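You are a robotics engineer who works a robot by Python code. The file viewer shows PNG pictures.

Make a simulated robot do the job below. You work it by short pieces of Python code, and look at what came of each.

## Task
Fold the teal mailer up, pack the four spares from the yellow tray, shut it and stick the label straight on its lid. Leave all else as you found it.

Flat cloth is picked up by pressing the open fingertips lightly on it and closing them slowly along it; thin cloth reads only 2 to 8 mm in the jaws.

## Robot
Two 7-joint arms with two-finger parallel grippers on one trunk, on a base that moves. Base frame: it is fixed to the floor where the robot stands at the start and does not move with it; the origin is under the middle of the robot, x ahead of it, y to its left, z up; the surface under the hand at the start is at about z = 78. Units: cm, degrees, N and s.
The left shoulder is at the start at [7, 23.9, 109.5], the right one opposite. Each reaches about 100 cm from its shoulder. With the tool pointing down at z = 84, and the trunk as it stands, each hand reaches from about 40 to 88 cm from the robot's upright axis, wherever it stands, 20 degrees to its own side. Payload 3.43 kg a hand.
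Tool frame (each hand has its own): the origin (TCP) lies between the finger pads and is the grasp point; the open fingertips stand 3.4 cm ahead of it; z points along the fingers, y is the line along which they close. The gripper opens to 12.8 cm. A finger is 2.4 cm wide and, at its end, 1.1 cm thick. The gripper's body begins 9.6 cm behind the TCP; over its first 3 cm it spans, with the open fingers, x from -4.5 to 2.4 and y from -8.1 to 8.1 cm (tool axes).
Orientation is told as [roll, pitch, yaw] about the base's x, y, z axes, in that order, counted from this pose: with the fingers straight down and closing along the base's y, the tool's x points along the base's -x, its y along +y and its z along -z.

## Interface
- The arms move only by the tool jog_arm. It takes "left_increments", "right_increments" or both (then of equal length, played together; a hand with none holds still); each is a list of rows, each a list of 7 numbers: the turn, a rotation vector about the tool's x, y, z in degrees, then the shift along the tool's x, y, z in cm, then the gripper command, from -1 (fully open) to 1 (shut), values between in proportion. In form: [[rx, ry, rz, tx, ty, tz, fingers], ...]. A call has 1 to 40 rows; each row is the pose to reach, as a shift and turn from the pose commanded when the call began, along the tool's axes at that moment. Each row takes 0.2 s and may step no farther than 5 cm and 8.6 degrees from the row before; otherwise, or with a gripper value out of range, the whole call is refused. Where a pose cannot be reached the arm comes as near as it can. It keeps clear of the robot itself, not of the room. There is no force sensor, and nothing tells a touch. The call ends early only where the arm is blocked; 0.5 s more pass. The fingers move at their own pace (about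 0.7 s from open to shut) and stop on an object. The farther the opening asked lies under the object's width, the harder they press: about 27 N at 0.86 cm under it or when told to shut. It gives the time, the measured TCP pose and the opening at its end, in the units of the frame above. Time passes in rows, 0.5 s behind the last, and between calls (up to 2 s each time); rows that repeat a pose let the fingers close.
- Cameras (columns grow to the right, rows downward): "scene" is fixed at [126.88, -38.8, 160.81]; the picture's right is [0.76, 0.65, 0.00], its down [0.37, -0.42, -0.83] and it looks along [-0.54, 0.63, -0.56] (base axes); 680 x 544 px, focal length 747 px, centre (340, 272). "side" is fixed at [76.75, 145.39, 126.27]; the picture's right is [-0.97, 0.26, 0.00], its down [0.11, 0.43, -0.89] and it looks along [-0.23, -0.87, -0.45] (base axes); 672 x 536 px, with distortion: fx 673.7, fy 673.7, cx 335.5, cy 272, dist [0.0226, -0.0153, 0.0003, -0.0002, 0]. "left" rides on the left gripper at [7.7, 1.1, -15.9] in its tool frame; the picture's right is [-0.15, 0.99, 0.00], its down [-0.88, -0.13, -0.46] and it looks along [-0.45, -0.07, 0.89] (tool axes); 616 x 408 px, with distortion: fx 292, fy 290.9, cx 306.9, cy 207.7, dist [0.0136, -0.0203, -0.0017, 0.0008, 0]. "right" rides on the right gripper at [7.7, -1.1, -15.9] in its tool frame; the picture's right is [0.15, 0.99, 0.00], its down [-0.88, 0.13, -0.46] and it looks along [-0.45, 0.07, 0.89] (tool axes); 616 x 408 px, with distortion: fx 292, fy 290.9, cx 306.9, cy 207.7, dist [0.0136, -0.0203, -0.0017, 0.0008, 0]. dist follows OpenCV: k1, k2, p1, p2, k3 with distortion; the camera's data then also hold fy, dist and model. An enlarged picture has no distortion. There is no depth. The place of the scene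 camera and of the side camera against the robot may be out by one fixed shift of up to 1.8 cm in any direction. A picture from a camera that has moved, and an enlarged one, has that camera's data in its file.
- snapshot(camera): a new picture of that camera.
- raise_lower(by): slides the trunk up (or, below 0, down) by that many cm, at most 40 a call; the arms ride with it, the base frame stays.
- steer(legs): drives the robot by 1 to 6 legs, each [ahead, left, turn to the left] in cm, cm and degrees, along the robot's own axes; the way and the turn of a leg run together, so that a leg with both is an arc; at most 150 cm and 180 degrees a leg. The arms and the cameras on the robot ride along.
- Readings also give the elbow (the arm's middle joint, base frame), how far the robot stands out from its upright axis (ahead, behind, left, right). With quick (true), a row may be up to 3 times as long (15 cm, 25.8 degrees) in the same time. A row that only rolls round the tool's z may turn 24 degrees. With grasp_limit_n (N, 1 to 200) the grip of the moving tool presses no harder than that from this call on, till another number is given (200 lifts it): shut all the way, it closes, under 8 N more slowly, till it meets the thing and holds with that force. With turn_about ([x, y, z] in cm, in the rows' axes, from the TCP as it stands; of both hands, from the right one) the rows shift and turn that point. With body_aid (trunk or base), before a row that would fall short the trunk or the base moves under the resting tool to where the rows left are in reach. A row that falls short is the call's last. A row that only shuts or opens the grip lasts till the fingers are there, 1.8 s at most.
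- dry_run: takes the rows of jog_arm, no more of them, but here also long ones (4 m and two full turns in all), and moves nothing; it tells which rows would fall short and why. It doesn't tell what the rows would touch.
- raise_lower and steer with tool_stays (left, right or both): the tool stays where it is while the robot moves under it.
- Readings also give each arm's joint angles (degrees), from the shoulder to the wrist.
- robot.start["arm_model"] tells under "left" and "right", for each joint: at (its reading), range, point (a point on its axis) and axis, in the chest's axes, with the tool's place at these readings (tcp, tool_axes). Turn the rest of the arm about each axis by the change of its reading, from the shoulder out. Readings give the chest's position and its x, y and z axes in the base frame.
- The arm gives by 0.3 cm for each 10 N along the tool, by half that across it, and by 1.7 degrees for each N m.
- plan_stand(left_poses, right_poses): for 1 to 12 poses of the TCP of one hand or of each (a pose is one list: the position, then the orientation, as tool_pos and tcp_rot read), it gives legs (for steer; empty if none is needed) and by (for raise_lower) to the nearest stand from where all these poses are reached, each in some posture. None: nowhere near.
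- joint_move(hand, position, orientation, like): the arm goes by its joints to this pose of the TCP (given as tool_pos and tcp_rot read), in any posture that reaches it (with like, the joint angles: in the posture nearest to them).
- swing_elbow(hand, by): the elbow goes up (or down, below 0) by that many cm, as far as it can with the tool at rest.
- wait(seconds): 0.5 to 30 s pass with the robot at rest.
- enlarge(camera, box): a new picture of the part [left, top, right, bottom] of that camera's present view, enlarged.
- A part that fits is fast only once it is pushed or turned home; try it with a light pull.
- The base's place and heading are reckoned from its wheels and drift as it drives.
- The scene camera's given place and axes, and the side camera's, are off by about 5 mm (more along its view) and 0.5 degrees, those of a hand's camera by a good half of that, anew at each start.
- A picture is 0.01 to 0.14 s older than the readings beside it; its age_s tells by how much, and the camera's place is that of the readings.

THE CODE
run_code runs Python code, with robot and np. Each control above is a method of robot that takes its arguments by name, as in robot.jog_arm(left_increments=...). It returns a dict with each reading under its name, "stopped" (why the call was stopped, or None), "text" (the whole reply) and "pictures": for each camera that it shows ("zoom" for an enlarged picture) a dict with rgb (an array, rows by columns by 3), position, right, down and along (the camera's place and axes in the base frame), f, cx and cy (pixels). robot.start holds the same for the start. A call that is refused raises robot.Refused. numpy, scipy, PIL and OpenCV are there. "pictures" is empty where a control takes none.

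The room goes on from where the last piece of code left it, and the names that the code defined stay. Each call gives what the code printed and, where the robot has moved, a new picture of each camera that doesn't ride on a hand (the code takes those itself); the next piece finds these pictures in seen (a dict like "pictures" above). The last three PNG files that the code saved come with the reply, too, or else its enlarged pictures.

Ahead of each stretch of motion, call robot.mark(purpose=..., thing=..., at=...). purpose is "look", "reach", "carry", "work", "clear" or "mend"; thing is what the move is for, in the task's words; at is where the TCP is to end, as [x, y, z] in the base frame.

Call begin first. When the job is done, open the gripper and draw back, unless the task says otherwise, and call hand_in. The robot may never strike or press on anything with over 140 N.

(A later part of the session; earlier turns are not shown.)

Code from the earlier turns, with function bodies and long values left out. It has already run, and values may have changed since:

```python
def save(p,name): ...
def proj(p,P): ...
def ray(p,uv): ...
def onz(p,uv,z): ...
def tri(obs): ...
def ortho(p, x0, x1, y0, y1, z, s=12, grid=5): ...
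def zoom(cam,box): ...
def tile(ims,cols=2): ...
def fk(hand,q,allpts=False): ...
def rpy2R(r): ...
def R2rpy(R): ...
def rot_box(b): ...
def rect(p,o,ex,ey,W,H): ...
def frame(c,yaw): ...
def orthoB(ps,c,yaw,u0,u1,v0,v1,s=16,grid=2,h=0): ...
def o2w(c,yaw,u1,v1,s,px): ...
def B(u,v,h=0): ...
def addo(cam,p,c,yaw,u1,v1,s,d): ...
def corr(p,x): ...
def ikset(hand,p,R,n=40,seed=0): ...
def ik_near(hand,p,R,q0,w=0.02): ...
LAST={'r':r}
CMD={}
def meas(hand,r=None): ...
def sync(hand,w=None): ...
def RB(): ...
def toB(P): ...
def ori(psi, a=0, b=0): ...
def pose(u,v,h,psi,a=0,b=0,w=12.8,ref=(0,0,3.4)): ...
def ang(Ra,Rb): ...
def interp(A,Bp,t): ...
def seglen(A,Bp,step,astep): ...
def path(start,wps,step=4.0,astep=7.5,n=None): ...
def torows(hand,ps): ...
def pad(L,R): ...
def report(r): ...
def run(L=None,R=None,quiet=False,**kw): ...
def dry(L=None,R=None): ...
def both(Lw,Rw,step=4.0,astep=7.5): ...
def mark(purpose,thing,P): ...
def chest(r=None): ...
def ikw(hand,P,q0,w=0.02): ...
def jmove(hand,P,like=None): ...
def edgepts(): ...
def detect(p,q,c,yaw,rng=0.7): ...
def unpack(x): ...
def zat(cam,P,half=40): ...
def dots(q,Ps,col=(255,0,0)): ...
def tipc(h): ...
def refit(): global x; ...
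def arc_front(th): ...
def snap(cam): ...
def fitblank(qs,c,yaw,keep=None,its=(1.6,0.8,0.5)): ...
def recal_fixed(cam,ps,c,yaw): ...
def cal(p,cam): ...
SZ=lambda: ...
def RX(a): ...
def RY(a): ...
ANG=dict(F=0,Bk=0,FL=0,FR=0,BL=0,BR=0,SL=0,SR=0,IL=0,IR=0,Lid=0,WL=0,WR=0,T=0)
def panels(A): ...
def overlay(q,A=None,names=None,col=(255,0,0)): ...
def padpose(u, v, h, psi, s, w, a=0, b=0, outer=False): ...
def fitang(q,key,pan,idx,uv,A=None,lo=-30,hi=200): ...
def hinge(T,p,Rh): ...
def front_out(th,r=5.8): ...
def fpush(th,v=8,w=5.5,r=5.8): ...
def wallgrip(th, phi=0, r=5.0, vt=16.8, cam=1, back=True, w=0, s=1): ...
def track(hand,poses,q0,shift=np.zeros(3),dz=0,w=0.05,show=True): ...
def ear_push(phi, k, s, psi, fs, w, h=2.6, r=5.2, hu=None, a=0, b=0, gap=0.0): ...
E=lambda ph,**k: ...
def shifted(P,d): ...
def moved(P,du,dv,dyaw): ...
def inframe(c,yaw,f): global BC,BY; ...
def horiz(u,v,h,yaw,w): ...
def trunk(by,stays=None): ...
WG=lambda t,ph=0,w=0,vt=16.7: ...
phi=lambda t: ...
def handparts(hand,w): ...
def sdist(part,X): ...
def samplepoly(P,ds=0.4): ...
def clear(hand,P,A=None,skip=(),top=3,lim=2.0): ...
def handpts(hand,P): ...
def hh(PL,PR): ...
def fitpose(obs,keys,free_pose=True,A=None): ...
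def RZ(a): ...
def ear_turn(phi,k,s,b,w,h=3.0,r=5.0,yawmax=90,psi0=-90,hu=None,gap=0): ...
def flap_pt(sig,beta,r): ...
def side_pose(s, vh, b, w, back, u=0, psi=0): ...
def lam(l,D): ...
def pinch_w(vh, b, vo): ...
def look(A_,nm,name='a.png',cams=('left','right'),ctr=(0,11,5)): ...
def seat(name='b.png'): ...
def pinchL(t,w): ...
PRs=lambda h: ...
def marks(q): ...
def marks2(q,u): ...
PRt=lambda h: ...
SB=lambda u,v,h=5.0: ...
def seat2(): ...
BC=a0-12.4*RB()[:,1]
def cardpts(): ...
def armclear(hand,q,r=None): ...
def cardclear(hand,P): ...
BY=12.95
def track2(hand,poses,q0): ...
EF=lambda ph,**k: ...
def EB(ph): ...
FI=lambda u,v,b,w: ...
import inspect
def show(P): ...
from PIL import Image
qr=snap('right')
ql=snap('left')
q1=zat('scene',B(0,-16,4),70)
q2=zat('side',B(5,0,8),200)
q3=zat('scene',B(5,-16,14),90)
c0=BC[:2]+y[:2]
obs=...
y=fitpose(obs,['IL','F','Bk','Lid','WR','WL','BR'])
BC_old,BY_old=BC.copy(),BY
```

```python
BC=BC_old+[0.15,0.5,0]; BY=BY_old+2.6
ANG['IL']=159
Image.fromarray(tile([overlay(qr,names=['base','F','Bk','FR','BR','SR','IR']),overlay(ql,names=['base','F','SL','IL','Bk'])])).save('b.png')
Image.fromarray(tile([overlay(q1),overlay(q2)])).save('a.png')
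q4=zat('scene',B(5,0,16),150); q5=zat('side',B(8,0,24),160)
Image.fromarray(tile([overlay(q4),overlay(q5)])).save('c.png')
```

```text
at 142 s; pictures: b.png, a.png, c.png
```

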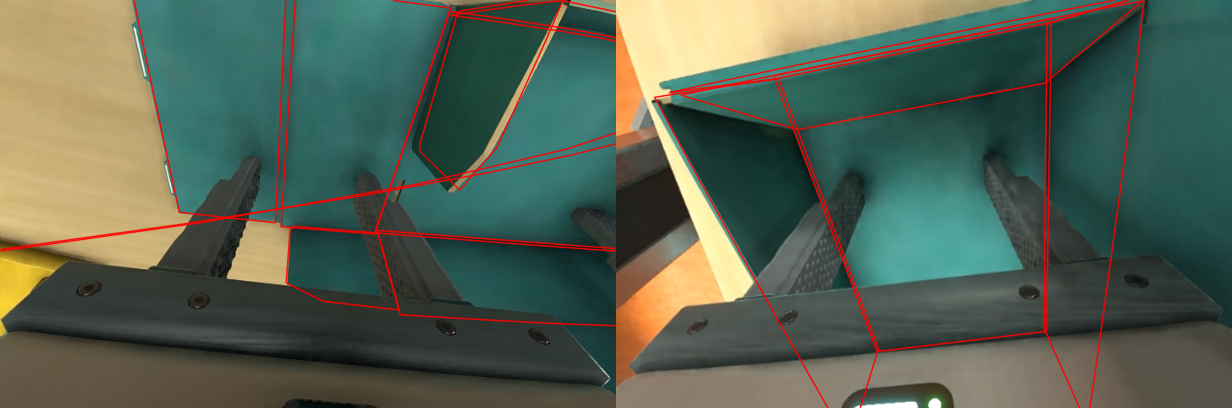

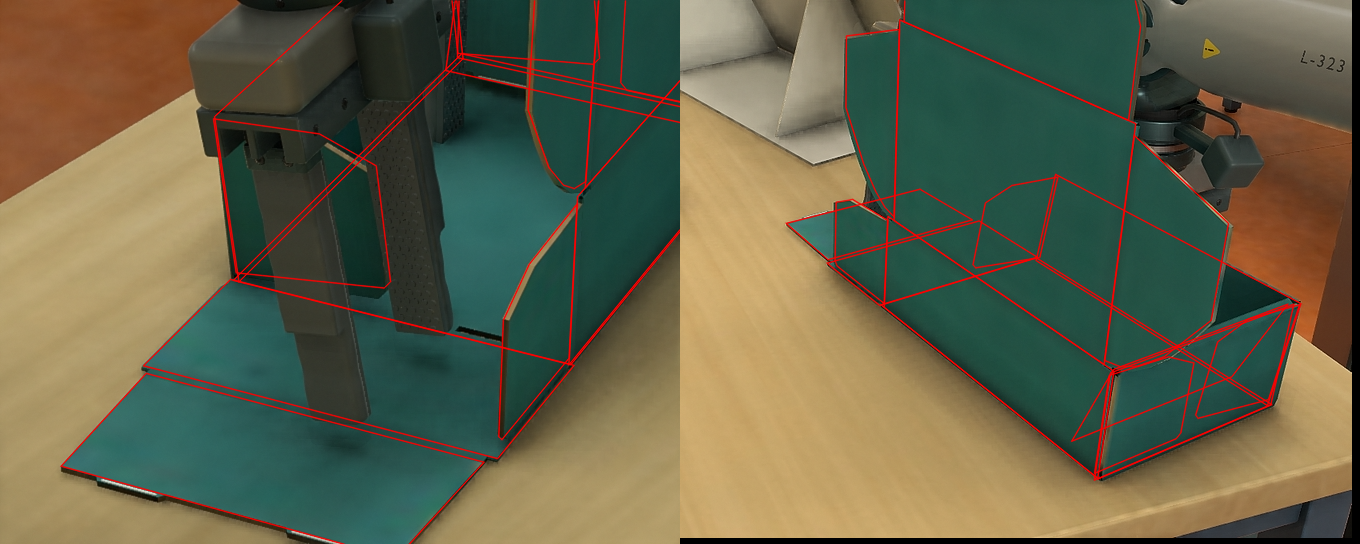

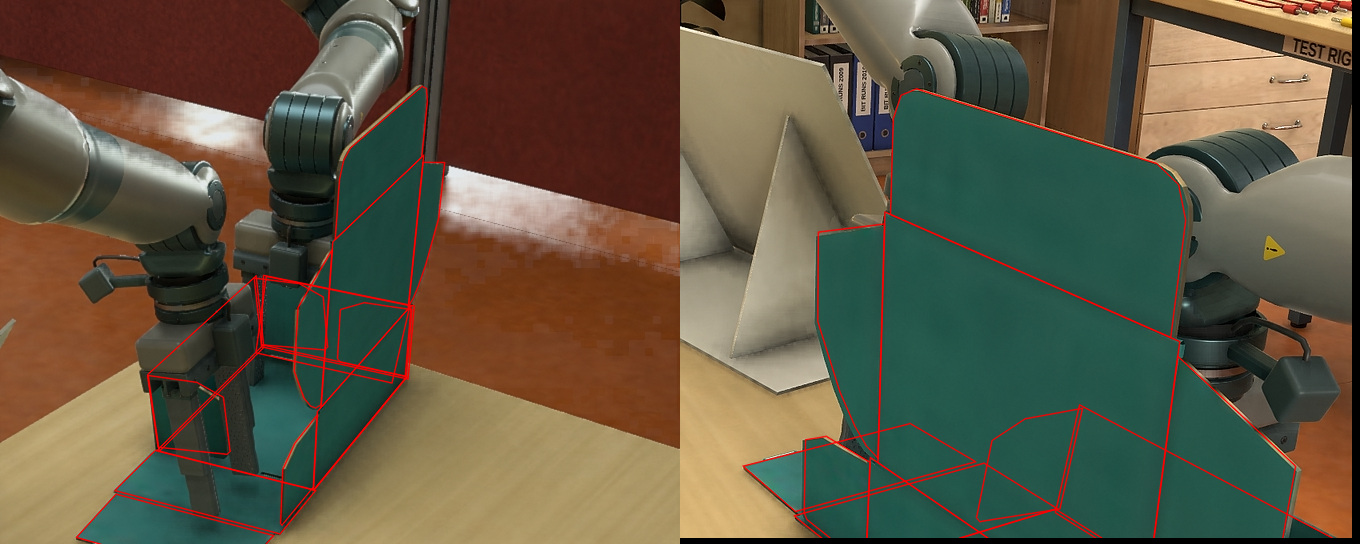

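```python
def brp(phi,r,h,a,b,w,gap=0):
    t=np.radians(phi); e=np.array([-np.sin(t),-np.cos(t),0]); n=np.array([np.cos(t),-np.sin(t),0])
    c=np.array([8.3,-12.35,h])+r*e+(0.15+gap)*n
    if phi<=90: ref=(1.2,w/2+1.1,3.4)
    else: ref=(-1.2,w/2+1.1,3.4)
    return pose(*c,0,a,b,w,ref=ref)
tab=[(0,5.6,3.1,0,-10,12.8,1.3),(0,5.7,3.1,0,-10,12.8,0.3),(10,5.8,3.1,2,-10,12.8,0),(22,6.0,3.0,5,-10,12.8,0),(35,6.1,2.9,8,-9,12.0,0),(48,6.1,2.8,11,-7,10.8,0),(62,6.1,2.7,12,-5,9.2,0),(76,6.1,2.6,12,-2,7.4,0),(89,6.2,2.5,12,0,5.6,0)]
sq=[brp(*t) for t in tab]
sq+= [pose(2.9,-15.1,2.3,0,11,0,5),pose(3.0,-13.9,2.15,0,11,0,5),pose(3.3,-13.0,2.0,0,11,0,5),pose(3.7,-12.3,1.85,0,11,0,5),pose(3.7,-12.3,1.8,0,11,0,5),pose(3.1,-13.4,1.8,0,11,0,5),pose(2.8,-14.8,1.8,0,11,0,5),pose(2.9,-16.4,1.8,0,11,0,5),pose(2.9,-18.4,1.8,0,10,0,5)]
P0=sq[0]; t0=show(P0)[0]
pre=path(CMD['right'],[pose(4.0,-23.0,1.8,0,5,-6,4),pose(6.5,-25.9,1.9,0,0,-10,4),pose(t0[0],-25.9,1.9,0,0,-10,4)],step=3.0)
pre+=[pre[-1], interp(pre[-1],P0,0.4),interp(pre[-1],P0,0.8),P0]
allp=pre+sq
qs=track2('right',allp,LAST['r']['right_joint angles'])
for i,P in enumerate(allp): print(i,*show(P),clear('right',P,skip=('BR',) if i>=len(pre) else (),top=2,lim=1.5),hh(CMD['left'],P),armclear('right',qs[i]),cardclear('right',P))
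```

```text
0 [  3.1 -20.9   1.7] [ 0.06  0.06 -1.  ] [0.02 1.   0.06] 5.4 [(1.37, 'tip-', 'IR')] 14.1 11.4 13.7
1 [  3.8 -22.6   1.8] [-0.06  0.1  -0.99] [0.  1.  0.1] 4.2 [(0.78, 'body', 'WR'), (1.4, 'tip-', 'IR')] 16.5 11.4 12.6
2 [  5.5 -24.8   1.9] [-0.03  0.15 -0.99] [0.   0.99 0.15] 4.0 [(0.79, 'body', 'WR'), (1.36, 'tip-', 'IR')] 19.5 10.7 9.7
3 [  8.  -25.9   1.9] [ 0.    0.17 -0.98] [-0.    0.98  0.17] 4.0 [(1.36, 'tip-', 'IR')] 21.4 11.0 9.1
4 [ 11.  -25.9   1.9] [ 0.    0.17 -0.98] [-0.    0.98  0.17] 4 [] 22.2 12.2 10.8
5 [ 11.  -25.9   1.9] [ 0.    0.17 -0.98] [-0.    0.98  0.17] 4 [] 22.2 12.2 10.8
6 [ 11.  -25.7   1.9] [ 0.    0.17 -0.98] [-0.    0.98  0.17] 7.5 [] 22.0 12.2 10.9
7 [ 11.  -25.4   1.8] [ 0.    0.17 -0.98] [-0.    0.98  0.17] 11.0 [] 21.7 12.2 11.1
8 [ 11.  -25.3   1.8] [ 0.    0.17 -0.98] [-0.    0.98  0.17] 12.8 [] 20.8 12.2 11.2
9 [ 11.  -25.3   1.8] [ 0.    0.17 -0.98] [-0.    0.98  0.17] 12.8 [] 20.8 12.2 11.2
10 [ 10.  -25.4   1.8] [ 0.    0.17 -0.98] [-0.    0.98  0.17] 12.8 [(1.04, 'blk+', 'WR')] 20.5 11.8 10.5
11 [  8.6 -25.5   1.8] [-0.03  0.17 -0.98] [-0.    0.98  0.17] 12.8 [(0.93, 'blk+', 'WR')] 20.1 11.6 10.0
12 [  7.4 -25.3   1.6] [-0.09  0.17 -0.98] [0.   0.98 0.17] 12.8 [(0.83, 'blk+', 'WR')] 19.7 11.5 10.0
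13 [  6.1 -24.4   1.6] [-0.14  0.15 -0.98] [0.   0.99 0.16] 12.0 [(0.1, 'blk+', 'WR'), (1.15, 'tip-', 'IR')] 18.8 11.8 10.8
14 [  5.  -23.    1.8] [-0.19  0.12 -0.97] [0.   0.99 0.12] 10.8 [(-1.28, 'body', 'WR'), (0.77, 'tip-', 'IR')] 17.6 12.4 12.7
15 [  4.2 -21.    2. ] [-0.21  0.09 -0.97] [0.   1.   0.09] 9.2 [(-1.84, 'body', 'WR'), (1.23, 'tip-', 'IR')] 15.2 13.1 15.0
16 [  3.6 -18.8   2.2] [-0.21  0.03 -0.98] [0.   1.   0.03] 7.4 [(-1.97, 'flange', 'WR'), (0.3, 'body', 'Lid')] 12.2 14.4 18.1
17 [  3.3 -16.5   2.3] [-0.21 -0.   -0.98] [0. 1. 0.] 5.6 [(-2.87, 'flange', 'WR'), (-1.08, 'body', 'Lid')] 9.5 15.4 20.3
18 [  2.9 -15.1   2.3] [-0.19 -0.   -0.98] [0. 1. 0.] 5 [(-2.41, 'flange', 'WR'), (-0.95, 'wrist', 'T')] 8.0 15.8 21.1
19 [  3.  -13.9   2.2] [-0.19 -0.   -0.98] [0. 1. 0.] 5 [(-2.6, 'flange', 'WR'), (-2.15, 'wrist', 'T')] 6.8 16.1 22.2
20 [  3.3 -13.    2. ] [-0.19 -0.   -0.98] [0. 1. 0.] 5 [(-3.05, 'wrist', 'T'), (-2.93, 'flange', 'WR')] 6.1 16.3 23.1
21 [  3.7 -12.3   1.8] [-0.19 -0.   -0.98] [0. 1. 0.] 5 [(-3.75, 'wrist', 'T'), (-3.28, 'flange', 'WR')] 5.7 16.5 24.0
22 [  3.7 -12.3   1.8] [-0.19 -0.   -0.98] [0. 1. 0.] 5 [(-3.75, 'wrist', 'T'), (-3.27, 'flange', 'WR')] 5.7 16.4 24.0
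23 [  3.1 -13.4   1.8] [-0.19 -0.   -0.98] [0. 1. 0.] 5 [(-2.73, 'flange', 'WR'), (-2.65, 'wrist', 'T')] 6.4 16.0 22.8
24 [  2.8 -14.8   1.8] [-0.19 -0.   -0.98] [0. 1. 0.] 5 [(-2.42, 'flange', 'WR'), (-1.25, 'wrist', 'T')] 7.6 15.6 21.5
25 [  2.9 -16.4   1.8] [-0.19 -0.   -0.98] [0. 1. 0.] 5 [(-2.43, 'flange', 'WR'), (-0.53, 'body', 'Lid')] 9.2 15.1 20.2
26 [  2.9 -18.4   1.8] [-0.17  0.   -0.98] [0. 1. 0.] 5 [(-1.93, 'flange', 'WR'), (-0.26, 'body', 'Lid')] 11.1 14.5 18.4
at 142 s; pictures: none, as the robot has not moved
```

```python
tab=[(0,5.6,3.1,0,-10,12.8,1.3),(0,5.7,3.1,0,-10,12.8,0.3),(10,5.7,3.1,-2,-10,12.8,0),(22,5.8,3.0,-5,-10,12.8,0),(35,5.9,2.9,-8,-9,12.0,0),(48,6.0,2.8,-11,-7,10.8,0),(62,6.0,2.7,-12,-5,9.2,0),(76,6.0,2.6,-12,-2,7.4,0),(89,6.2,2.5,-12,0,5.6,0)]
sq=[brp(*t) for t in tab]
A_=-11
sq+= [pose(2.9,-15.1,2.3,0,A_,0,5),pose(3.0,-13.9,2.15,0,A_,0,5),pose(3.3,-13.0,2.0,0,A_,0,5),pose(3.7,-12.3,1.85,0,A_,0,5),pose(3.7,-12.3,1.8,0,A_,0,5),pose(3.1,-13.4,1.8,0,A_,0,5),pose(2.8,-14.8,1.8,0,A_,0,5),pose(2.9,-16.4,1.8,0,A_,0,5),pose(2.9,-18.4,1.8,0,-10,0,5)]
P0=sq[0]; t0=show(P0)[0]
pre=path(CMD['right'],[pose(4.0,-23.0,1.8,0,-6,-6,4),pose(6.5,-25.9,1.9,0,-2,-10,4),pose(t0[0],-25.9,1.9,0,0,-10,4)],step=3.0)
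pre+=[pre[-1], interp(pre[-1],P0,0.4),interp(pre[-1],P0,0.8),P0]
allp=pre+sq
qs=track2('right',allp,LAST['r']['right_joint angles'])
for i,P in enumerate(allp): print(i,*show(P),clear('right',P,skip=('BR',) if i>=len(pre) else (),top=2,lim=1.5),hh(CMD['left'],P),armclear('right',qs[i]),cardclear('right',P))
```

```text
0 [  3.3 -21.4   1.7] [ 0.14  0.07 -0.99] [0.02 1.   0.07] 5.1 [(1.31, 'tip-', 'IR')] 14.8 10.6 12.6
1 [  4.4 -23.5   1.8] [ 0.09  0.12 -0.99] [-0.    0.99  0.12] 4.0 [(1.35, 'tip-', 'IR')] 17.6 10.0 10.5
2 [  6.1 -25.4   1.9] [ 0.05  0.16 -0.99] [-0.    0.99  0.16] 4.0 [(1.33, 'tip-', 'IR')] 20.2 10.1 8.8
3 [  8.4 -25.9   1.9] [ 0.02  0.17 -0.98] [-0.    0.98  0.17] 4.0 [(1.35, 'tip-', 'IR')] 21.4 11.3 9.2
4 [ 11.  -25.9   1.9] [-0.    0.17 -0.98] [-0.    0.98  0.17] 4 [] 22.2 12.7 10.8
5 [ 11.  -25.9   1.9] [-0.    0.17 -0.98] [-0.    0.98  0.17] 4 [] 22.2 12.7 10.8
6 [ 11.  -25.7   1.9] [-0.    0.17 -0.98] [-0.    0.98  0.17] 7.5 [] 22.0 12.7 10.9
7 [ 11.  -25.4   1.8] [-0.    0.17 -0.98] [-0.    0.98  0.17] 11.0 [] 21.7 12.7 11.1
8 [ 11.  -25.3   1.8] [ 0.    0.17 -0.98] [-0.    0.98  0.17] 12.8 [] 20.8 12.7 11.2
9 [ 11.  -25.3   1.8] [ 0.    0.17 -0.98] [-0.    0.98  0.17] 12.8 [] 20.8 12.7 11.2
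10 [ 10.  -25.4   1.8] [ 0.    0.17 -0.98] [-0.    0.98  0.17] 12.8 [(1.04, 'blk+', 'WR')] 20.5 12.2 10.5
11 [  8.7 -25.4   1.8] [ 0.03  0.17 -0.98] [-0.    0.98  0.17] 12.8 [(0.83, 'blk+', 'WR')] 19.9 11.2 9.6
12 [  7.5 -25.2   1.8] [ 0.09  0.17 -0.98] [0.   0.98 0.17] 12.8 [(0.75, 'blk+', 'WR')] 19.2 9.9 9.1
13 [  6.2 -24.3   2. ] [ 0.14  0.15 -0.98] [0.   0.99 0.16] 12.0 [(1.24, 'tip-', 'IR'), (1.41, 'body', 'WR')] 18.3 8.9 9.2
14 [  5.1 -23.    2.2] [ 0.19  0.12 -0.97] [0.   0.99 0.12] 10.8 [(1.22, 'tip-', 'IR')] 17.0 8.9 10.0
15 [  4.2 -21.    2.5] [ 0.21  0.09 -0.97] [0.   1.   0.09] 9.2 [] 14.7 9.7 12.3
16 [  3.7 -18.8   2.7] [ 0.21  0.03 -0.98] [0.   1.   0.03] 7.4 [] 11.7 11.2 14.9
17 [  3.3 -16.5   2.7] [ 0.21  0.   -0.98] [0. 1. 0.] 5.6 [] 9.0 12.3 17.3
18 [  2.9 -15.1   2.3] [ 0.19  0.   -0.98] [0. 1. 0.] 5 [] 7.6 12.5 18.7
19 [  3.  -13.9   2.2] [ 0.19  0.   -0.98] [0. 1. 0.] 5 [] 6.4 12.8 19.9
20 [  3.3 -13.    2. ] [ 0.19  0.   -0.98] [0. 1. 0.] 5 [] 5.5 13.0 20.8
21 [  3.7 -12.3   1.8] [ 0.19  0.   -0.98] [0. 1. 0.] 5 [] 4.8 13.2 21.6
22 [  3.7 -12.3   1.8] [ 0.19  0.   -0.98] [0. 1. 0.] 5 [] 4.8 13.1 21.6
23 [  3.1 -13.4   1.8] [ 0.19  0.   -0.98] [0. 1. 0.] 5 [] 5.9 12.7 20.5
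24 [  2.8 -14.8   1.8] [ 0.19  0.   -0.98] [0. 1. 0.] 5 [] 7.3 12.2 19.0
25 [  2.9 -16.4   1.8] [ 0.19  0.   -0.98] [0. 1. 0.] 5 [] 8.9 11.8 17.6
26 [  2.9 -18.4   1.8] [ 0.17 -0.   -0.98] [0. 1. 0.] 5 [] 10.9 11.3 15.8
at 142 s; pictures: none, as the robot has not moved
```

```python
mark('mend','back right ear of the mailer',P0)
r=run(R=pre[:5]+pre[6:])
qr=snap('right'); q1=zat('scene',B(6,-18,8),90)
Image.fromarray(tile([overlay(qr,names=['base','Bk','BR','SR','IR','WR']),overlay(q1)])).save('a.png')
```

```text
left tip [-0.67  4.33 -0.08] err [ 0.26 -0.18  0.82] rot err [ 0.1  -0.1   0.06] w 8.51 q [45, 36, -78, 113, 51, -89, -11] elb [-8. 37. 29.]
right tip [ 10.75 -25.16   1.65] err [-0.19  0.17 -0.15] rot err [0.1  0.1  0.05] w 12.82 q [80, 28, -117, 86, -91, 50, -129] elb [ -8. -51.  47.]
t 143.9 stopped None chest [-6.24, 63.2, 133.44]
at 144 s; pictures: scene, side, a.png
```

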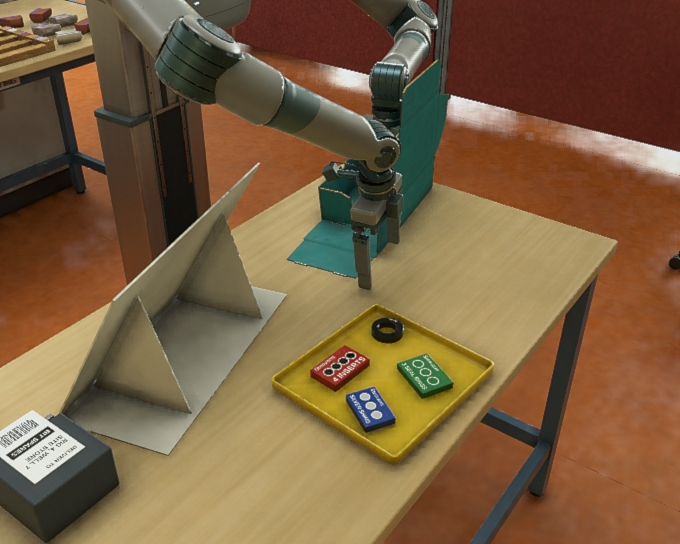

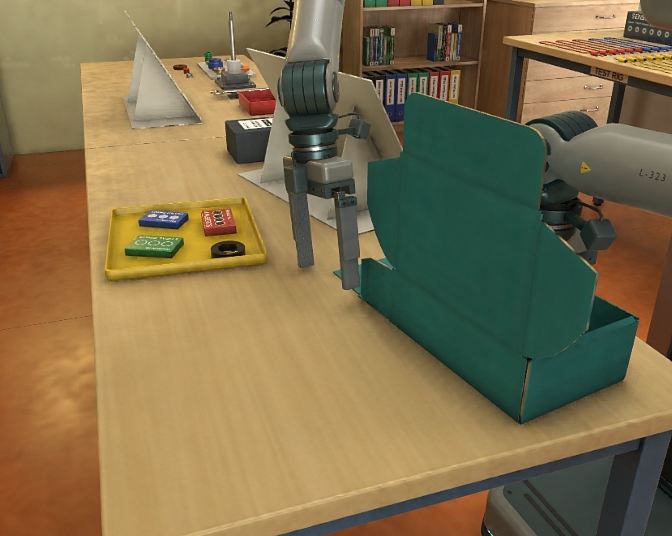

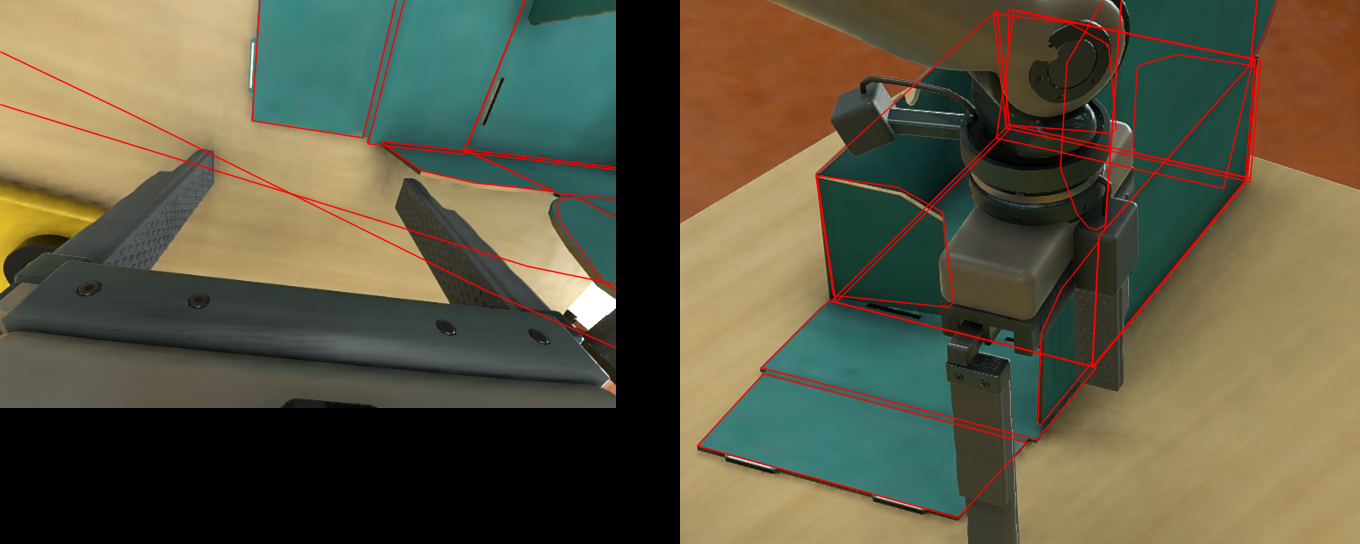

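```python
mark('work','back right ear of the mailer',sq[-1])
r=run(R=sq[1:])
print(armclear('right',r['right_joint angles']))
ANG['BR']=91
qr=snap('right'); ql=snap('left'); q1=zat('scene',B(0,-12,6),110); q2=zat('side',B(0,0,8),200)
Image.fromarray(tile([overlay(qr,names=['base','F','Bk','FR','BR','SR','IR']),overlay(ql,names=['base','F','SL','IL'])])).save('b.png')
Image.fromarray(tile([overlay(q1),overlay(q2)])).save('a.png')
```

```text
left tip [-0.67  4.33 -0.08] err [ 0.26 -0.18  0.82] rot err [-0.   -0.1   0.06] w 8.5 q [45, 36, -78, 113, 51, -89, -11] elb [-9. 37. 30.]
right tip [  2.55 -18.51   2.  ] err [-0.35 -0.11  0.2 ] rot err [ 0.    0.   -0.05] w 4.97 q [79, 22, -120, 109, -125, 62, -86] elb [ -6. -48.  46.]
t 148.0 stopped None chest [-6.24, 63.26, 133.25]
12.4
at 148 s; pictures: scene, side, b.png, a.png
```

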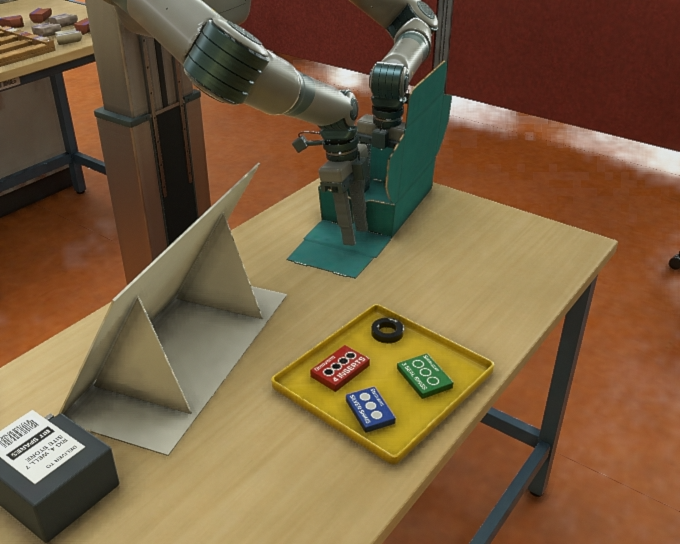

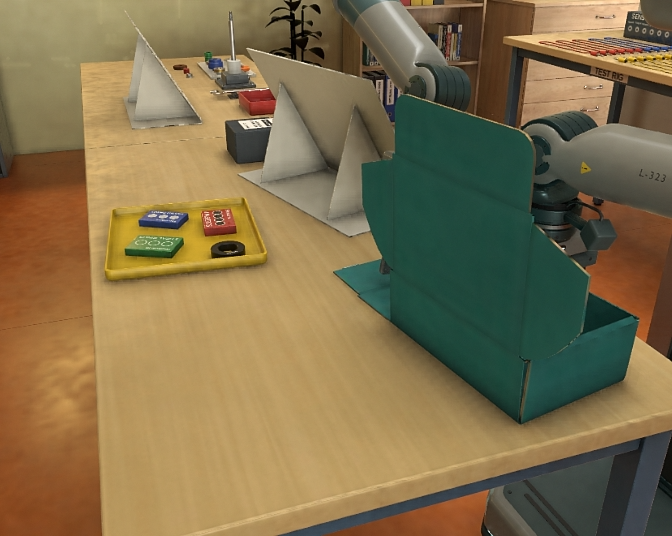

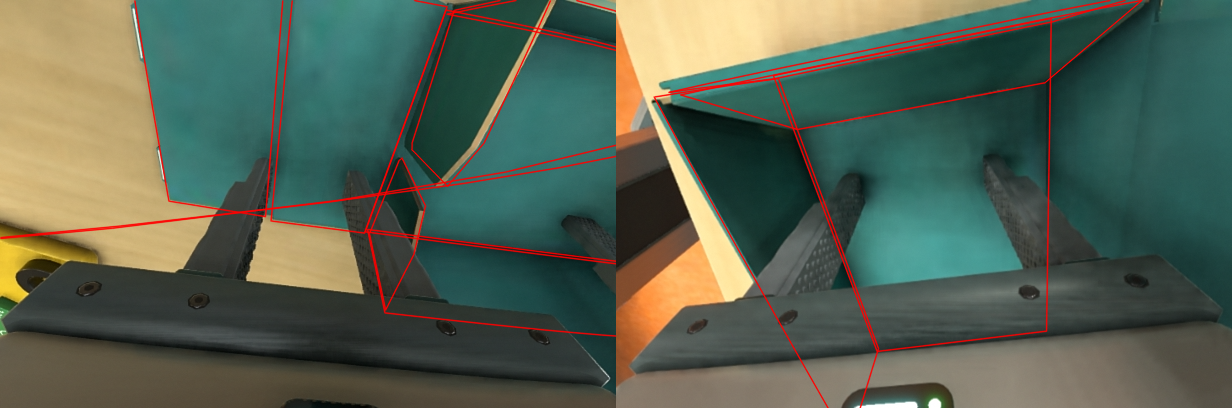

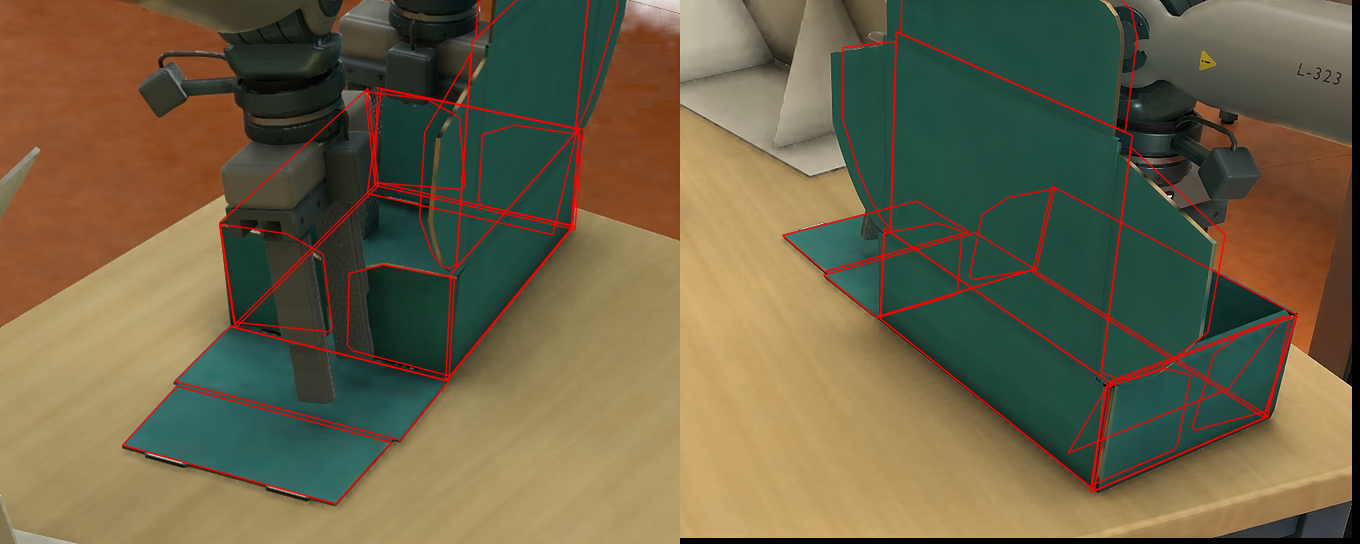

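```python
def ispose(x): return isinstance(x,tuple) and len(x)==3 and isinstance(x[0],np.ndarray) and getattr(x[1],'shape',None)==(3,3)
def showo(P):
    p,R,w=P; o,Rb=frame(BC_old,BY_old); return ((p+3.4*R[:,2]-o)@Rb).round(2),(Rb.T@R[:,2]).round(2),(Rb.T@R[:,1]).round(2),round(w,2)
for k,v in list(globals().items()):
    try:
        if ispose(v): print(k,*showo(v))
        elif isinstance(v,list) and v and ispose(v[0]): print(k,len(v),'last',*showo(v[-1]))
    except Exception as e: pass
```

```text
c [ -3.02 -14.1   11.  ] [-0.    0.09 -1.  ] [-0.    1.    0.09] 12.8
a [-1.28  4.91 -0.9 ] [ 0.  0. -1.] [1. 0. 0.] 9
PLa [-2.1  -2.43  3.97] [ 0.03 -0.   -1.  ] [ 0.99 -0.1   0.03] 12.8
PRa [  7.73 -18.44   3.75] [ 0.  0. -1.] [-0.81  0.58  0.  ] 9
Lp 13 last [-0.88  4.91 -0.9 ] [ 0.  0. -1.] [1. 0. 0.] 8.5
Rp 13 last [ -3.02 -14.1   11.  ] [-0.    0.09 -1.  ] [-0.    1.    0.09] 12.8
P [  3.99 -17.8    1.8 ] [ 0.17  0.01 -0.98] [-0.05  1.    0.  ] 5
PR_hold [  8.   -17.49  -1.12] [ 0.  0. -1.] [-0.82  0.57  0.  ] 9
PL_edge [-2.08 -1.61  0.05] [ 0.03 -0.   -1.  ] [ 1.   -0.08  0.03] 12.8
P1 [-0.87 -1.57 -0.25] [ 0.03 -0.   -1.  ] [ 0.99 -0.12  0.03] 12.8
Pm [-1.27 -1.52  1.22] [ 0.03 -0.   -1.  ] [ 0.99 -0.12  0.03] 12.8
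W1 [ 5.72 -2.2   5.5 ] [ 0.  0. -1.] [ 0.99 -0.14  0.  ] 6.0
W2 [ 0.91 -0.52  5.  ] [ 0.  0. -1.] [ 0.99 -0.14  0.  ] 7.0
Ps 4 last [17.    6.03  4.15] [-0.3  -0.94 -0.14] [ 0.69 -0.31  0.65] 0
G0 [11.76 24.06  5.85] [ 0.08 -1.    0.  ] [ 0.  0. -1.] 3.5
wp 3 last [11.76 24.06  5.85] [ 0.08 -1.    0.  ] [ 0.  0. -1.] 3.5
P0 [ 12.35 -24.36   1.8 ] [-0.01  0.17 -0.98] [-0.04  0.98  0.17] 12.8
b [ -3.02 -14.1   11.  ] [-0.    0.09 -1.  ] [-0.    1.    0.09] 12.8
Ga [12.26 24.02  0.2 ] [ 0.03 -1.    0.  ] [ 0.  0. -1.] 3.5
Gb [12.43 18.1  -0.2 ] [ 0.03 -1.    0.  ] [ 0.  0. -1.] 3.5
RS [  0.52 -25.98  10.  ] [ 0.  0. -1.] [-0.33  0.94  0.  ] 0.3
Gc [12.43 18.1  -0.2 ] [ 0.03 -1.    0.  ] [ 0.  0. -1.] 0
pull 7 last [-1.57 25.81 -0.2 ] [ 0.28 -0.96  0.  ] [ 0.  0. -1.] 0
RS6 [  0.52 -25.98  17.  ] [ 0.  0. -1.] [-0.33  0.94  0.  ] 0.3
Pe [-1.57 25.81 -0.32] [ 0.28 -0.96  0.  ] [ 0.  0. -1.] 0
roll 18 last [ 4.62 16.77  3.68] [-0.07 -0.99 -0.15] [ 0.67 -0.16  0.73] 0
back 7 last [ 8.01 17.09  4.67] [ 0.04 -1.    0.  ] [ 1.    0.04 -0.03] 0
HOLD_R [ -1.47 -11.76  -0.85] [ 0.  0. -1.] [-0.04  1.    0.  ] 12.8
P_start [-0.61 27.62 -3.39] [ 0.03 -0.79 -0.62] [-0.03  0.62 -0.79] 0
P_end [ 0.04 12.07  2.1 ] [ 0.  0. -1.] [-0.04  1.    0.  ] 0
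app 5 last [-10.81 -20.1    2.2 ] [ 0.  0. -1.] [0. 1. 0.] 5.0
P2 [ 0.04 12.07  1.3 ] [ 0.  0. -1.] [-0.04  1.    0.  ] 0
out1 [-4.05 11.92  9.24] [ 0.53  0.02 -0.85] [-0.04  1.    0.  ] 2.6
HOLD_L [-0.88  4.91 -0.9 ] [ 0.  0. -1.] [1. 0. 0.] 8.5
R_a [ -3.02 -14.1   11.  ] [-0.    0.09 -1.  ] [-0.    1.    0.09] 12.8
seqF 13 last [ -3.39 -17.79   2.2 ] [ 0.  0. -1.] [0. 1. 0.] 5
seqB 16 last [  3.39 -18.57   2.31] [ 0.18  0.02 -0.98] [-0.    1.    0.02] 6.56
mid 6 last [  9.63 -27.83   2.09] [ 0.    0.05 -1.  ] [0.   1.   0.05] 11.37
allp 27 last [  3.99 -17.8    1.8 ] [ 0.17  0.01 -0.98] [-0.05  1.    0.  ] 5
seqB2 16 last [  3.39 -18.57   1.61] [ 0.18  0.02 -0.98] [-0.    1.    0.02] 6.56
sq 18 last [  3.99 -17.8    1.8 ] [ 0.17  0.01 -0.98] [-0.05  1.    0.  ] 5
pre 9 last [ 12.35 -24.36   1.8 ] [-0.01  0.17 -0.98] [-0.04  0.98  0.17] 12.8
at 148 s; pictures: none, as the robot has not moved
```

```python
ANG['Bk']=87; ANG['Lid']=-1.5
# R: push front wall upright
wpsR=[pose(-5,-17.5,5.0,0,-5,0,1.5),pose(-11.4,-15.5,6,0,0,0,0.0),pose(-11.4,-10,6,0,0,0,0)]
Rf=path(CMD['right'],wpsR,step=3.5)+[pose(-10.4,-9.5,6,0,0,0,0),pose(-9.6,-9.5,6,0,0,0,0),pose(-8.95,-9.5,6,0,0,0,0),pose(-8.95,-9.5,6,0,0,0,0)]
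for i,P in enumerate(Rf): print(i,*show(P),clear('right',P,top=2,lim=1.0),hh(CMD['left'],P))
qs=track2('right',Rf,LAST['r']['right_joint angles']); print([armclear('right',q) for q in qs]); print(qs[-1].round(0))
# L: to the left wall
La=pose(-1.5,7,10.2,-35,-16,0,6.5); Lb=pose(-3.5,10.1,9.6,-5,-26,0,6.2); Lc=pose(-1.5,10.1,2.6,0,-30,0,6.2); Ld=pose(-1.5,12.3,2.4,0,-30,0,0)
L1=path(CMD['left'],[pose(-0.7,4.3,3,-80,-3,0,8),La,Lb,Lc],step=3.5,astep=8.2)
for i,P in enumerate(L1+[Ld]): print(i,*show(P),clear('left',P,top=2,lim=1.0))
ql_=track2('left',L1+[Ld],LAST['r']['left_joint angles']); print(np.round(ql_[-1]), np.round(ql_[len(ql_)//2]))
Rp_=pose(1.8,11.2,6.9,0,0,-15,0)
print(hh(Ld,Rp_),clear('right',Rp_,top=4),ikw('right',Rp_,qs[-1]))
```

```text
0 [ -0.3 -18.    3.1] [ 0.14 -0.   -0.99] [ 0.  1. -0.] 3.6 [] 10.5
1 [ -3.5 -17.7   4.4] [ 0.1   0.   -0.99] [ 0.  1. -0.] 2.1 [] 10.0
2 [ -6.8 -16.9   5.3] [ 0.06 -0.   -1.  ] [ 0.  1. -0.] 1.1 [] 9.7
3 [-10.1 -15.9   5.8] [ 0.02 -0.   -1.  ] [ 0.  1. -0.] 0.3 [] 9.6
4 [-11.4 -13.4   6. ] [ 0.  0. -1.] [0. 1. 0.] 0.0 [(0.95, 'tip+', 'FR')] 8.0
5 [-11.4 -10.    6. ] [ 0.  0. -1.] [0. 1. 0.] 0.0 [] 5.2
6 [-10.4  -9.5   6. ] [ 0.  0. -1.] [0. 1. 0.] 0 [(0.09, 'tip-', 'F')] 4.4
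7 [-9.6 -9.5  6. ] [ 0.  0. -1.] [0. 1. 0.] 0 [(-0.54, 'tip-', 'F')] 3.9
8 [-9.  -9.5  6. ] [ 0.  0. -1.] [0. 1. 0.] 0 [(-0.54, 'tip-', 'F')] 3.4
9 [-9.  -9.5  6. ] [ 0.  0. -1.] [0. 1. 0.] 0 [(-0.54, 'tip-', 'F')] 3.4
[13.3, 14.0, 14.7, 15.0, 15.6, 16.3, 16.6, 16.8, 16.9, 16.9]
[  79.   12. -116.  118. -114.   71.  -75.]
0 [-0.8  4.4  1.5] [ 0.03 -0.   -1.  ] [1.   0.09 0.03] 8.2 []
1 [-0.7  4.4  3.4] [ 0.06 -0.   -1.  ] [0.97 0.22 0.06] 7.9 []
2 [-0.9  4.8  4.6] [ 0.1  -0.02 -0.99] [0.94 0.34 0.09] 7.7 []
3 [-1.   5.3  5.8] [ 0.14 -0.02 -0.99] [0.88 0.46 0.11] 7.4 []
4 [-1.1  5.7  7. ] [ 0.18 -0.02 -0.98] [0.81 0.57 0.13] 7.2 []
5 [-1.3  6.2  8.2] [ 0.21 -0.02 -0.98] [0.72 0.67 0.15] 6.9 []
6 [-1.4  6.7  9.4] [ 0.25 -0.01 -0.97] [0.63 0.76 0.16] 6.7 []
7 [-1.6  7.2 10.2] [ 0.29 -0.   -0.96] [0.52 0.84 0.15] 6.5 []
8 [-2.1  8.  10. ] [ 0.33 -0.01 -0.94] [0.41 0.9  0.13] 6.4 []
9 [-2.6  8.7  9.8] [ 0.37 -0.01 -0.93] [0.29 0.95 0.1 ] 6.3 []
10 [-3.1  9.5  9.7] [ 0.41 -0.01 -0.91] [0.17 0.98 0.07] 6.3 []
11 [-3.3 10.1  8.9] [ 0.44 -0.   -0.9 ] [0.07 1.   0.03] 6.2 [(0.99, 'tip+', 'SL')]
12 [-2.4 10.1  5.7] [ 0.47 -0.   -0.88] [0.03 1.   0.02] 6.2 [(0.77, 'tip+', 'SL'), (0.94, 'tip+', 'IL')]
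13 [-1.5 10.1  2.6] [ 0.5   0.   -0.87] [-0.  1. -0.] 6.2 [(0.82, 'fin+', 'SL'), (0.98, 'fin+', 'IL')]
14 [-1.5 12.3  2.4] [ 0.5  -0.   -0.87] [0. 1. 0.] 0 [(-0.75, 'fin-', 'IL'), (-0.12, 'tip-', 'FL')]
[ 16.  45. -62. 133.   5. -90.  77.] [  35.   38.  -63.  136.   34. -107.   50.]
2.9 [(-0.25, 'tip+', 'IL'), (-0.06, 'tip+', 'BL'), (0.18, 'tip+', 'SL')] (array([  69.59,   -3.56, -100.05,   86.38, -108.86,   65.72,  -94.51]), np.float64(7.944512572976053e-05), array([ -3.66, -28.5 ,  39.54]))
at 148 s; pictures: none, as the robot has not moved
```

```python
mark('mend','front wall of the mailer',Rf[-1])
r=run(R=Rf[:-1])
ANG['F']=91
qr=snap('right'); ql=snap('left'); q1=zat('scene',B(0,-8,6),100); q2=zat('side',B(0,10,5),110)
Image.fromarray(tile([overlay(qr,names=['base','F','Bk','FR','BR','SR','IR']),overlay(ql,names=['base','F','SL','IL'])])).save('b.png')
Image.fromarray(tile([overlay(q1),q2['rgb']])).save('a.png')
```

```text
left tip [-0.66  4.31 -0.07] err [ 0.28 -0.19  0.83] rot err [0.   0.   0.26] w 8.5 q [45, 36, -78, 113, 51, -89, -11] elb [-8. 37. 30.]
right tip [-9.37 -9.38  6.09] err [-0.39  0.12  0.09] rot err [-0.    0.5   0.25] w 0.0 q [78, 13, -116, 119, -115, 72, -75] elb [ -4. -41.  45.]
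t 150.2 stopped None chest [-6.36, 63.24, 133.45]
at 150 s; pictures: scene, side, b.png, a.png
```

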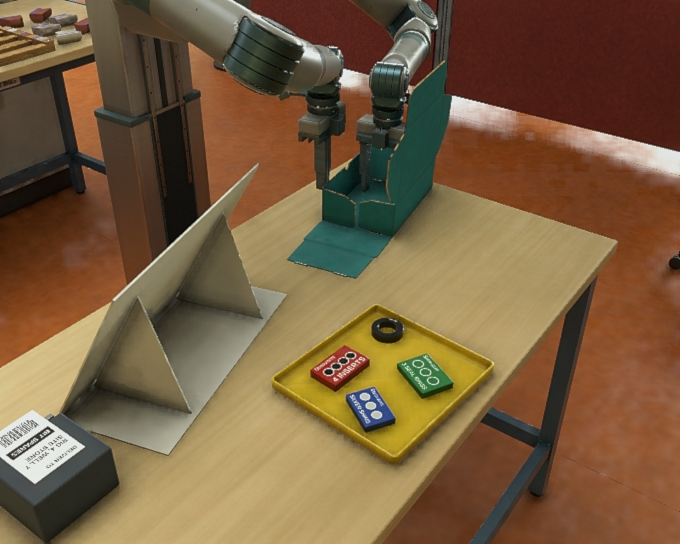

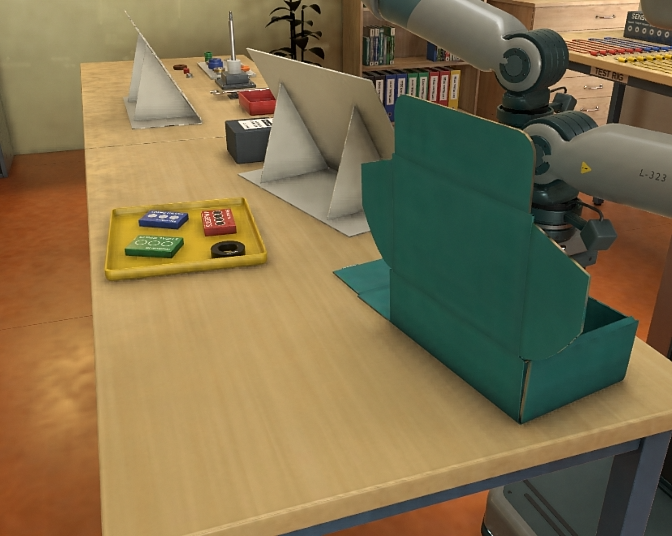

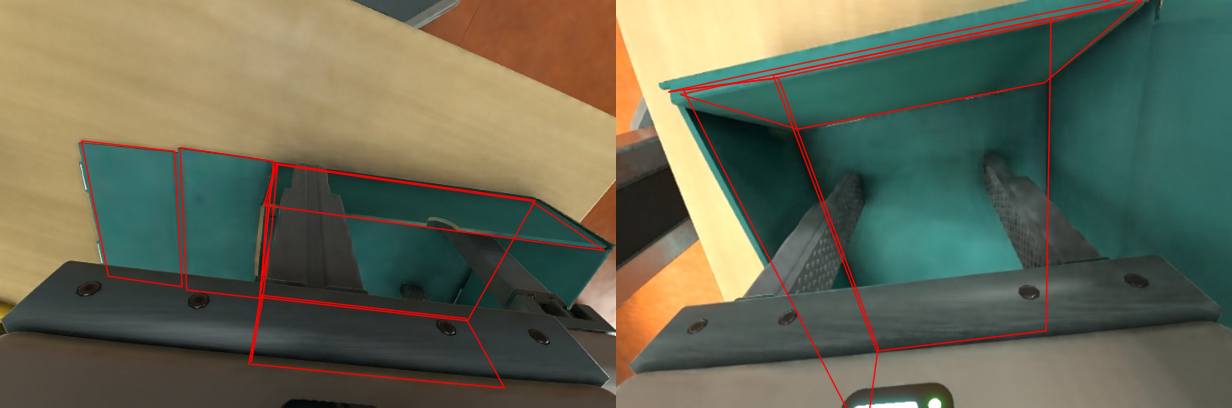

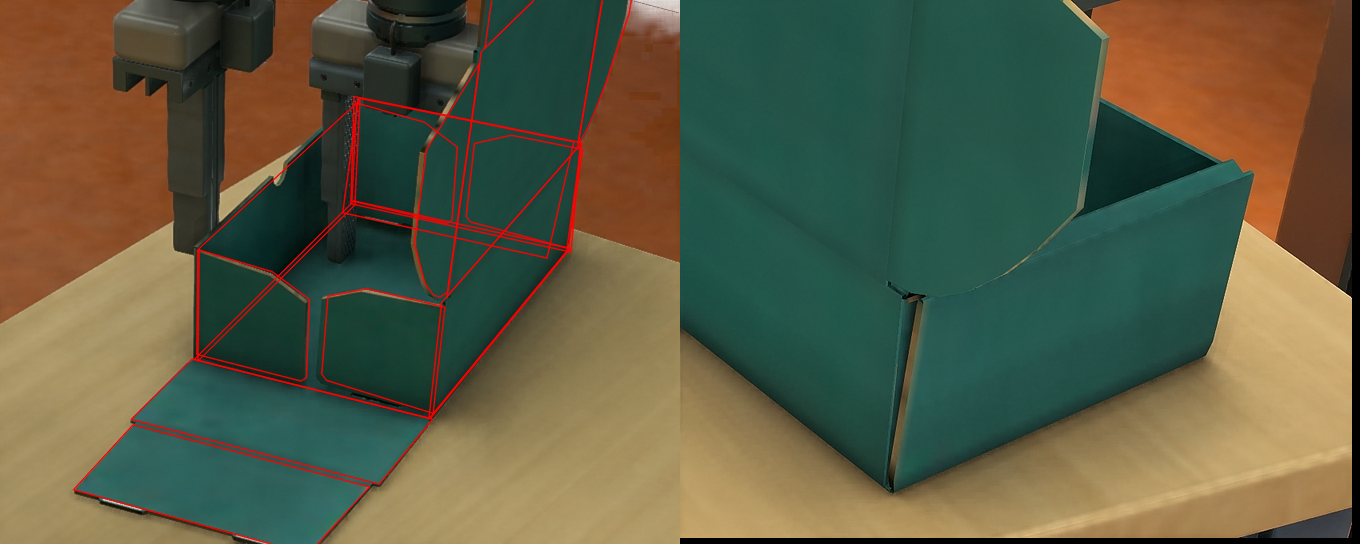

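```python
ANG['F']=90
La=pose(-1.5,7,10.2,-35,-16,0,7.5); Lb=pose(-3.5,10.3,9.8,-5,-26,0,7.5); Lc=pose(-2.0,10.3,3.6,0,-30,0,7.2)
L1=path(CMD['left'],[pose(-0.7,4.3,3,-80,-3,0,8),La,Lb,Lc],step=3.5,astep=8.2)
L1+=[pose(-1.5,10.6,2.6,0,-30,0,5.0),pose(-1.5,11.25,2.5,0,-30,0,3.4),pose(-1.5,11.85,2.4,0,-30,0,2.1),pose(-1.5,12.3,2.3,0,-30,0,0),pose(-1.5,12.3,2.3,0,-30,0,0)]
Rhov=pose(1.8,11.0,9.0,0,0,-15,0)
R1=[pose(-9.7,-9.5,6.6,0,0,0,0)]+path(pose(-9.7,-9.5,6.6,0,0,0,0),[pose(-9.9,-9.8,10,0,0,-2,0),pose(-4,-10,10.5,0,0,-8,0),pose(1.5,-7,10.5,0,0,-13,0)],n=9)
R1+=path(R1[-1],[pose(1.8,8,10.2,0,0,-15,0),Rhov],n=len(L1)-len(R1))
for i,(a_,b_) in enumerate(zip(L1,R1)): print(i,show(a_)[0],a_[2],show(b_)[0],clear('left',a_,top=1,lim=0.8),clear('right',b_,top=1,lim=1.0),hh(a_,b_))
d=dry(L=L1,R=R1)
```

```text
0 [-0.8  4.4  1.6] 8.180051106406887 [-9.7 -9.5  6.6] [] [(0.52, 'tip+', 'F')] 3.4
1 [-0.8  4.5  3.5] 7.96179708841809 [-9.8 -9.7  8.3] [] [(0.72, 'tip-', 'F')] 3.0
2 [-0.9  4.9  4.8] 7.874426304801643 [-9.9 -9.8 10. ] [] [] 3.2
3 [-1.   5.4  6. ] 7.787055521185196 [-8.2 -9.9 10.1] [] [] 3.4
4 [-1.2  5.8  7.3] 7.699684737568749 [-6.5 -9.9 10.3] [] [] 3.7
5 [-1.3  6.3  8.6] 7.6123139539523015 [ -4.8 -10.   10.4] [] [] 4.2
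6 [-1.5  6.9  9.8] 7.524943170335854 [-3.1 -9.5 10.5] [] [] 4.5
7 [-1.9  7.6 10.1] 7.5 [-1.6 -8.7 10.5] [] [] 5.5
8 [-2.4  8.4 10. ] 7.5 [-0.  -7.8 10.5] [] [] 6.9
9 [-2.9  9.3  9.9] 7.5 [ 1.5 -7.  10.5] [] [] 8.4
10 [-3.4 10.2  9.8] 7.5 [ 1.5 -4.7 10.5] [] [] 7.9
11 [-2.8 10.3  7. ] 7.362367355558377 [ 1.6 -2.4 10.4] [] [] 7.6
12 [-2.  10.3  3.6] 7.2 [ 1.6 -0.2 10.4] [] [] 6.1
13 [-1.5 10.6  2.6] 5.0 [ 1.7  2.1 10.3] [(0.72, 'fin+', 'SL')] [] 5.6
14 [-1.5 11.2  2.5] 3.4 [ 1.7  4.4 10.3] [(0.3, 'tip-', 'IL')] [] 5.2
15 [-1.5 11.8  2.4] 2.1 [ 1.8  6.7 10.2] [(-0.52, 'tip-', 'IL')] [] 4.9
16 [-1.5 12.3  2.3] 0 [1.8 8.9 9.8] [(-0.75, 'fin-', 'IL')] [] 4.6
17 [-1.5 12.3  2.3] 0 [ 1.8 11.   9. ] [(-0.75, 'fin-', 'IL')] [] 3.4
every row is in reach
at 150 s; pictures: scene, side
```

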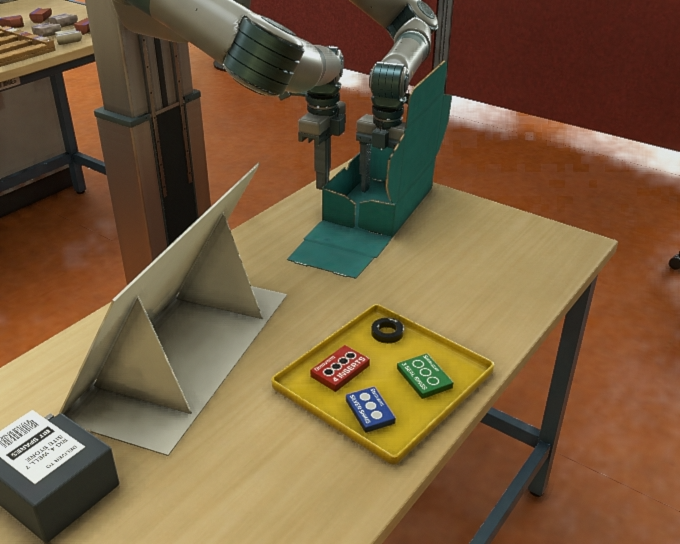

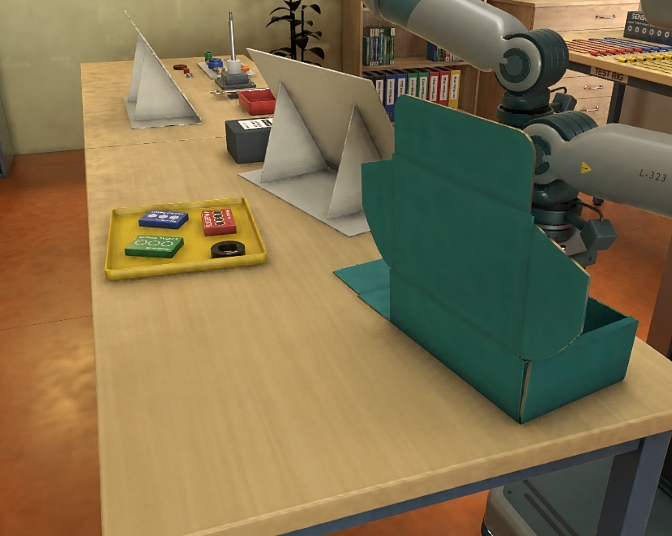

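```python
mark('mend','left side wall of the mailer',L1[-1])
r=run(L=L1,R=R1,grasp_limit_n=8)
ANG['IL']=180
qr=snap('right'); ql=snap('left'); q1=zat('scene',B(-2,11,3),45); q2=zat('side',B(0,12,5),90)
Image.fromarray(tile([qr['rgb'],ql['rgb']])).save('b.png')
Image.fromarray(tile([q1['rgb'],q2['rgb']])).save('a.png')
```

```text
left tip [-1.35 12.34  2.5 ] err [0.14 0.05 0.2 ] rot err [-0.17 -0.2  -0.05] w 3.89 q [16, 45, -63, 133, 5, -91, 77] elb [-23.  45.  24.]
right tip [ 1.44 11.15  8.92] err [-0.36  0.15 -0.07] rot err [-0.1  -0.1   0.25] w 0.0 q [76, -4, -106, 90, -104, 61, -90] elb [ -2. -28.  44.]
t 155.2 stopped None chest [-6.14, 63.41, 133.54]
at 156 s; pictures: scene, side, b.png, a.png
```

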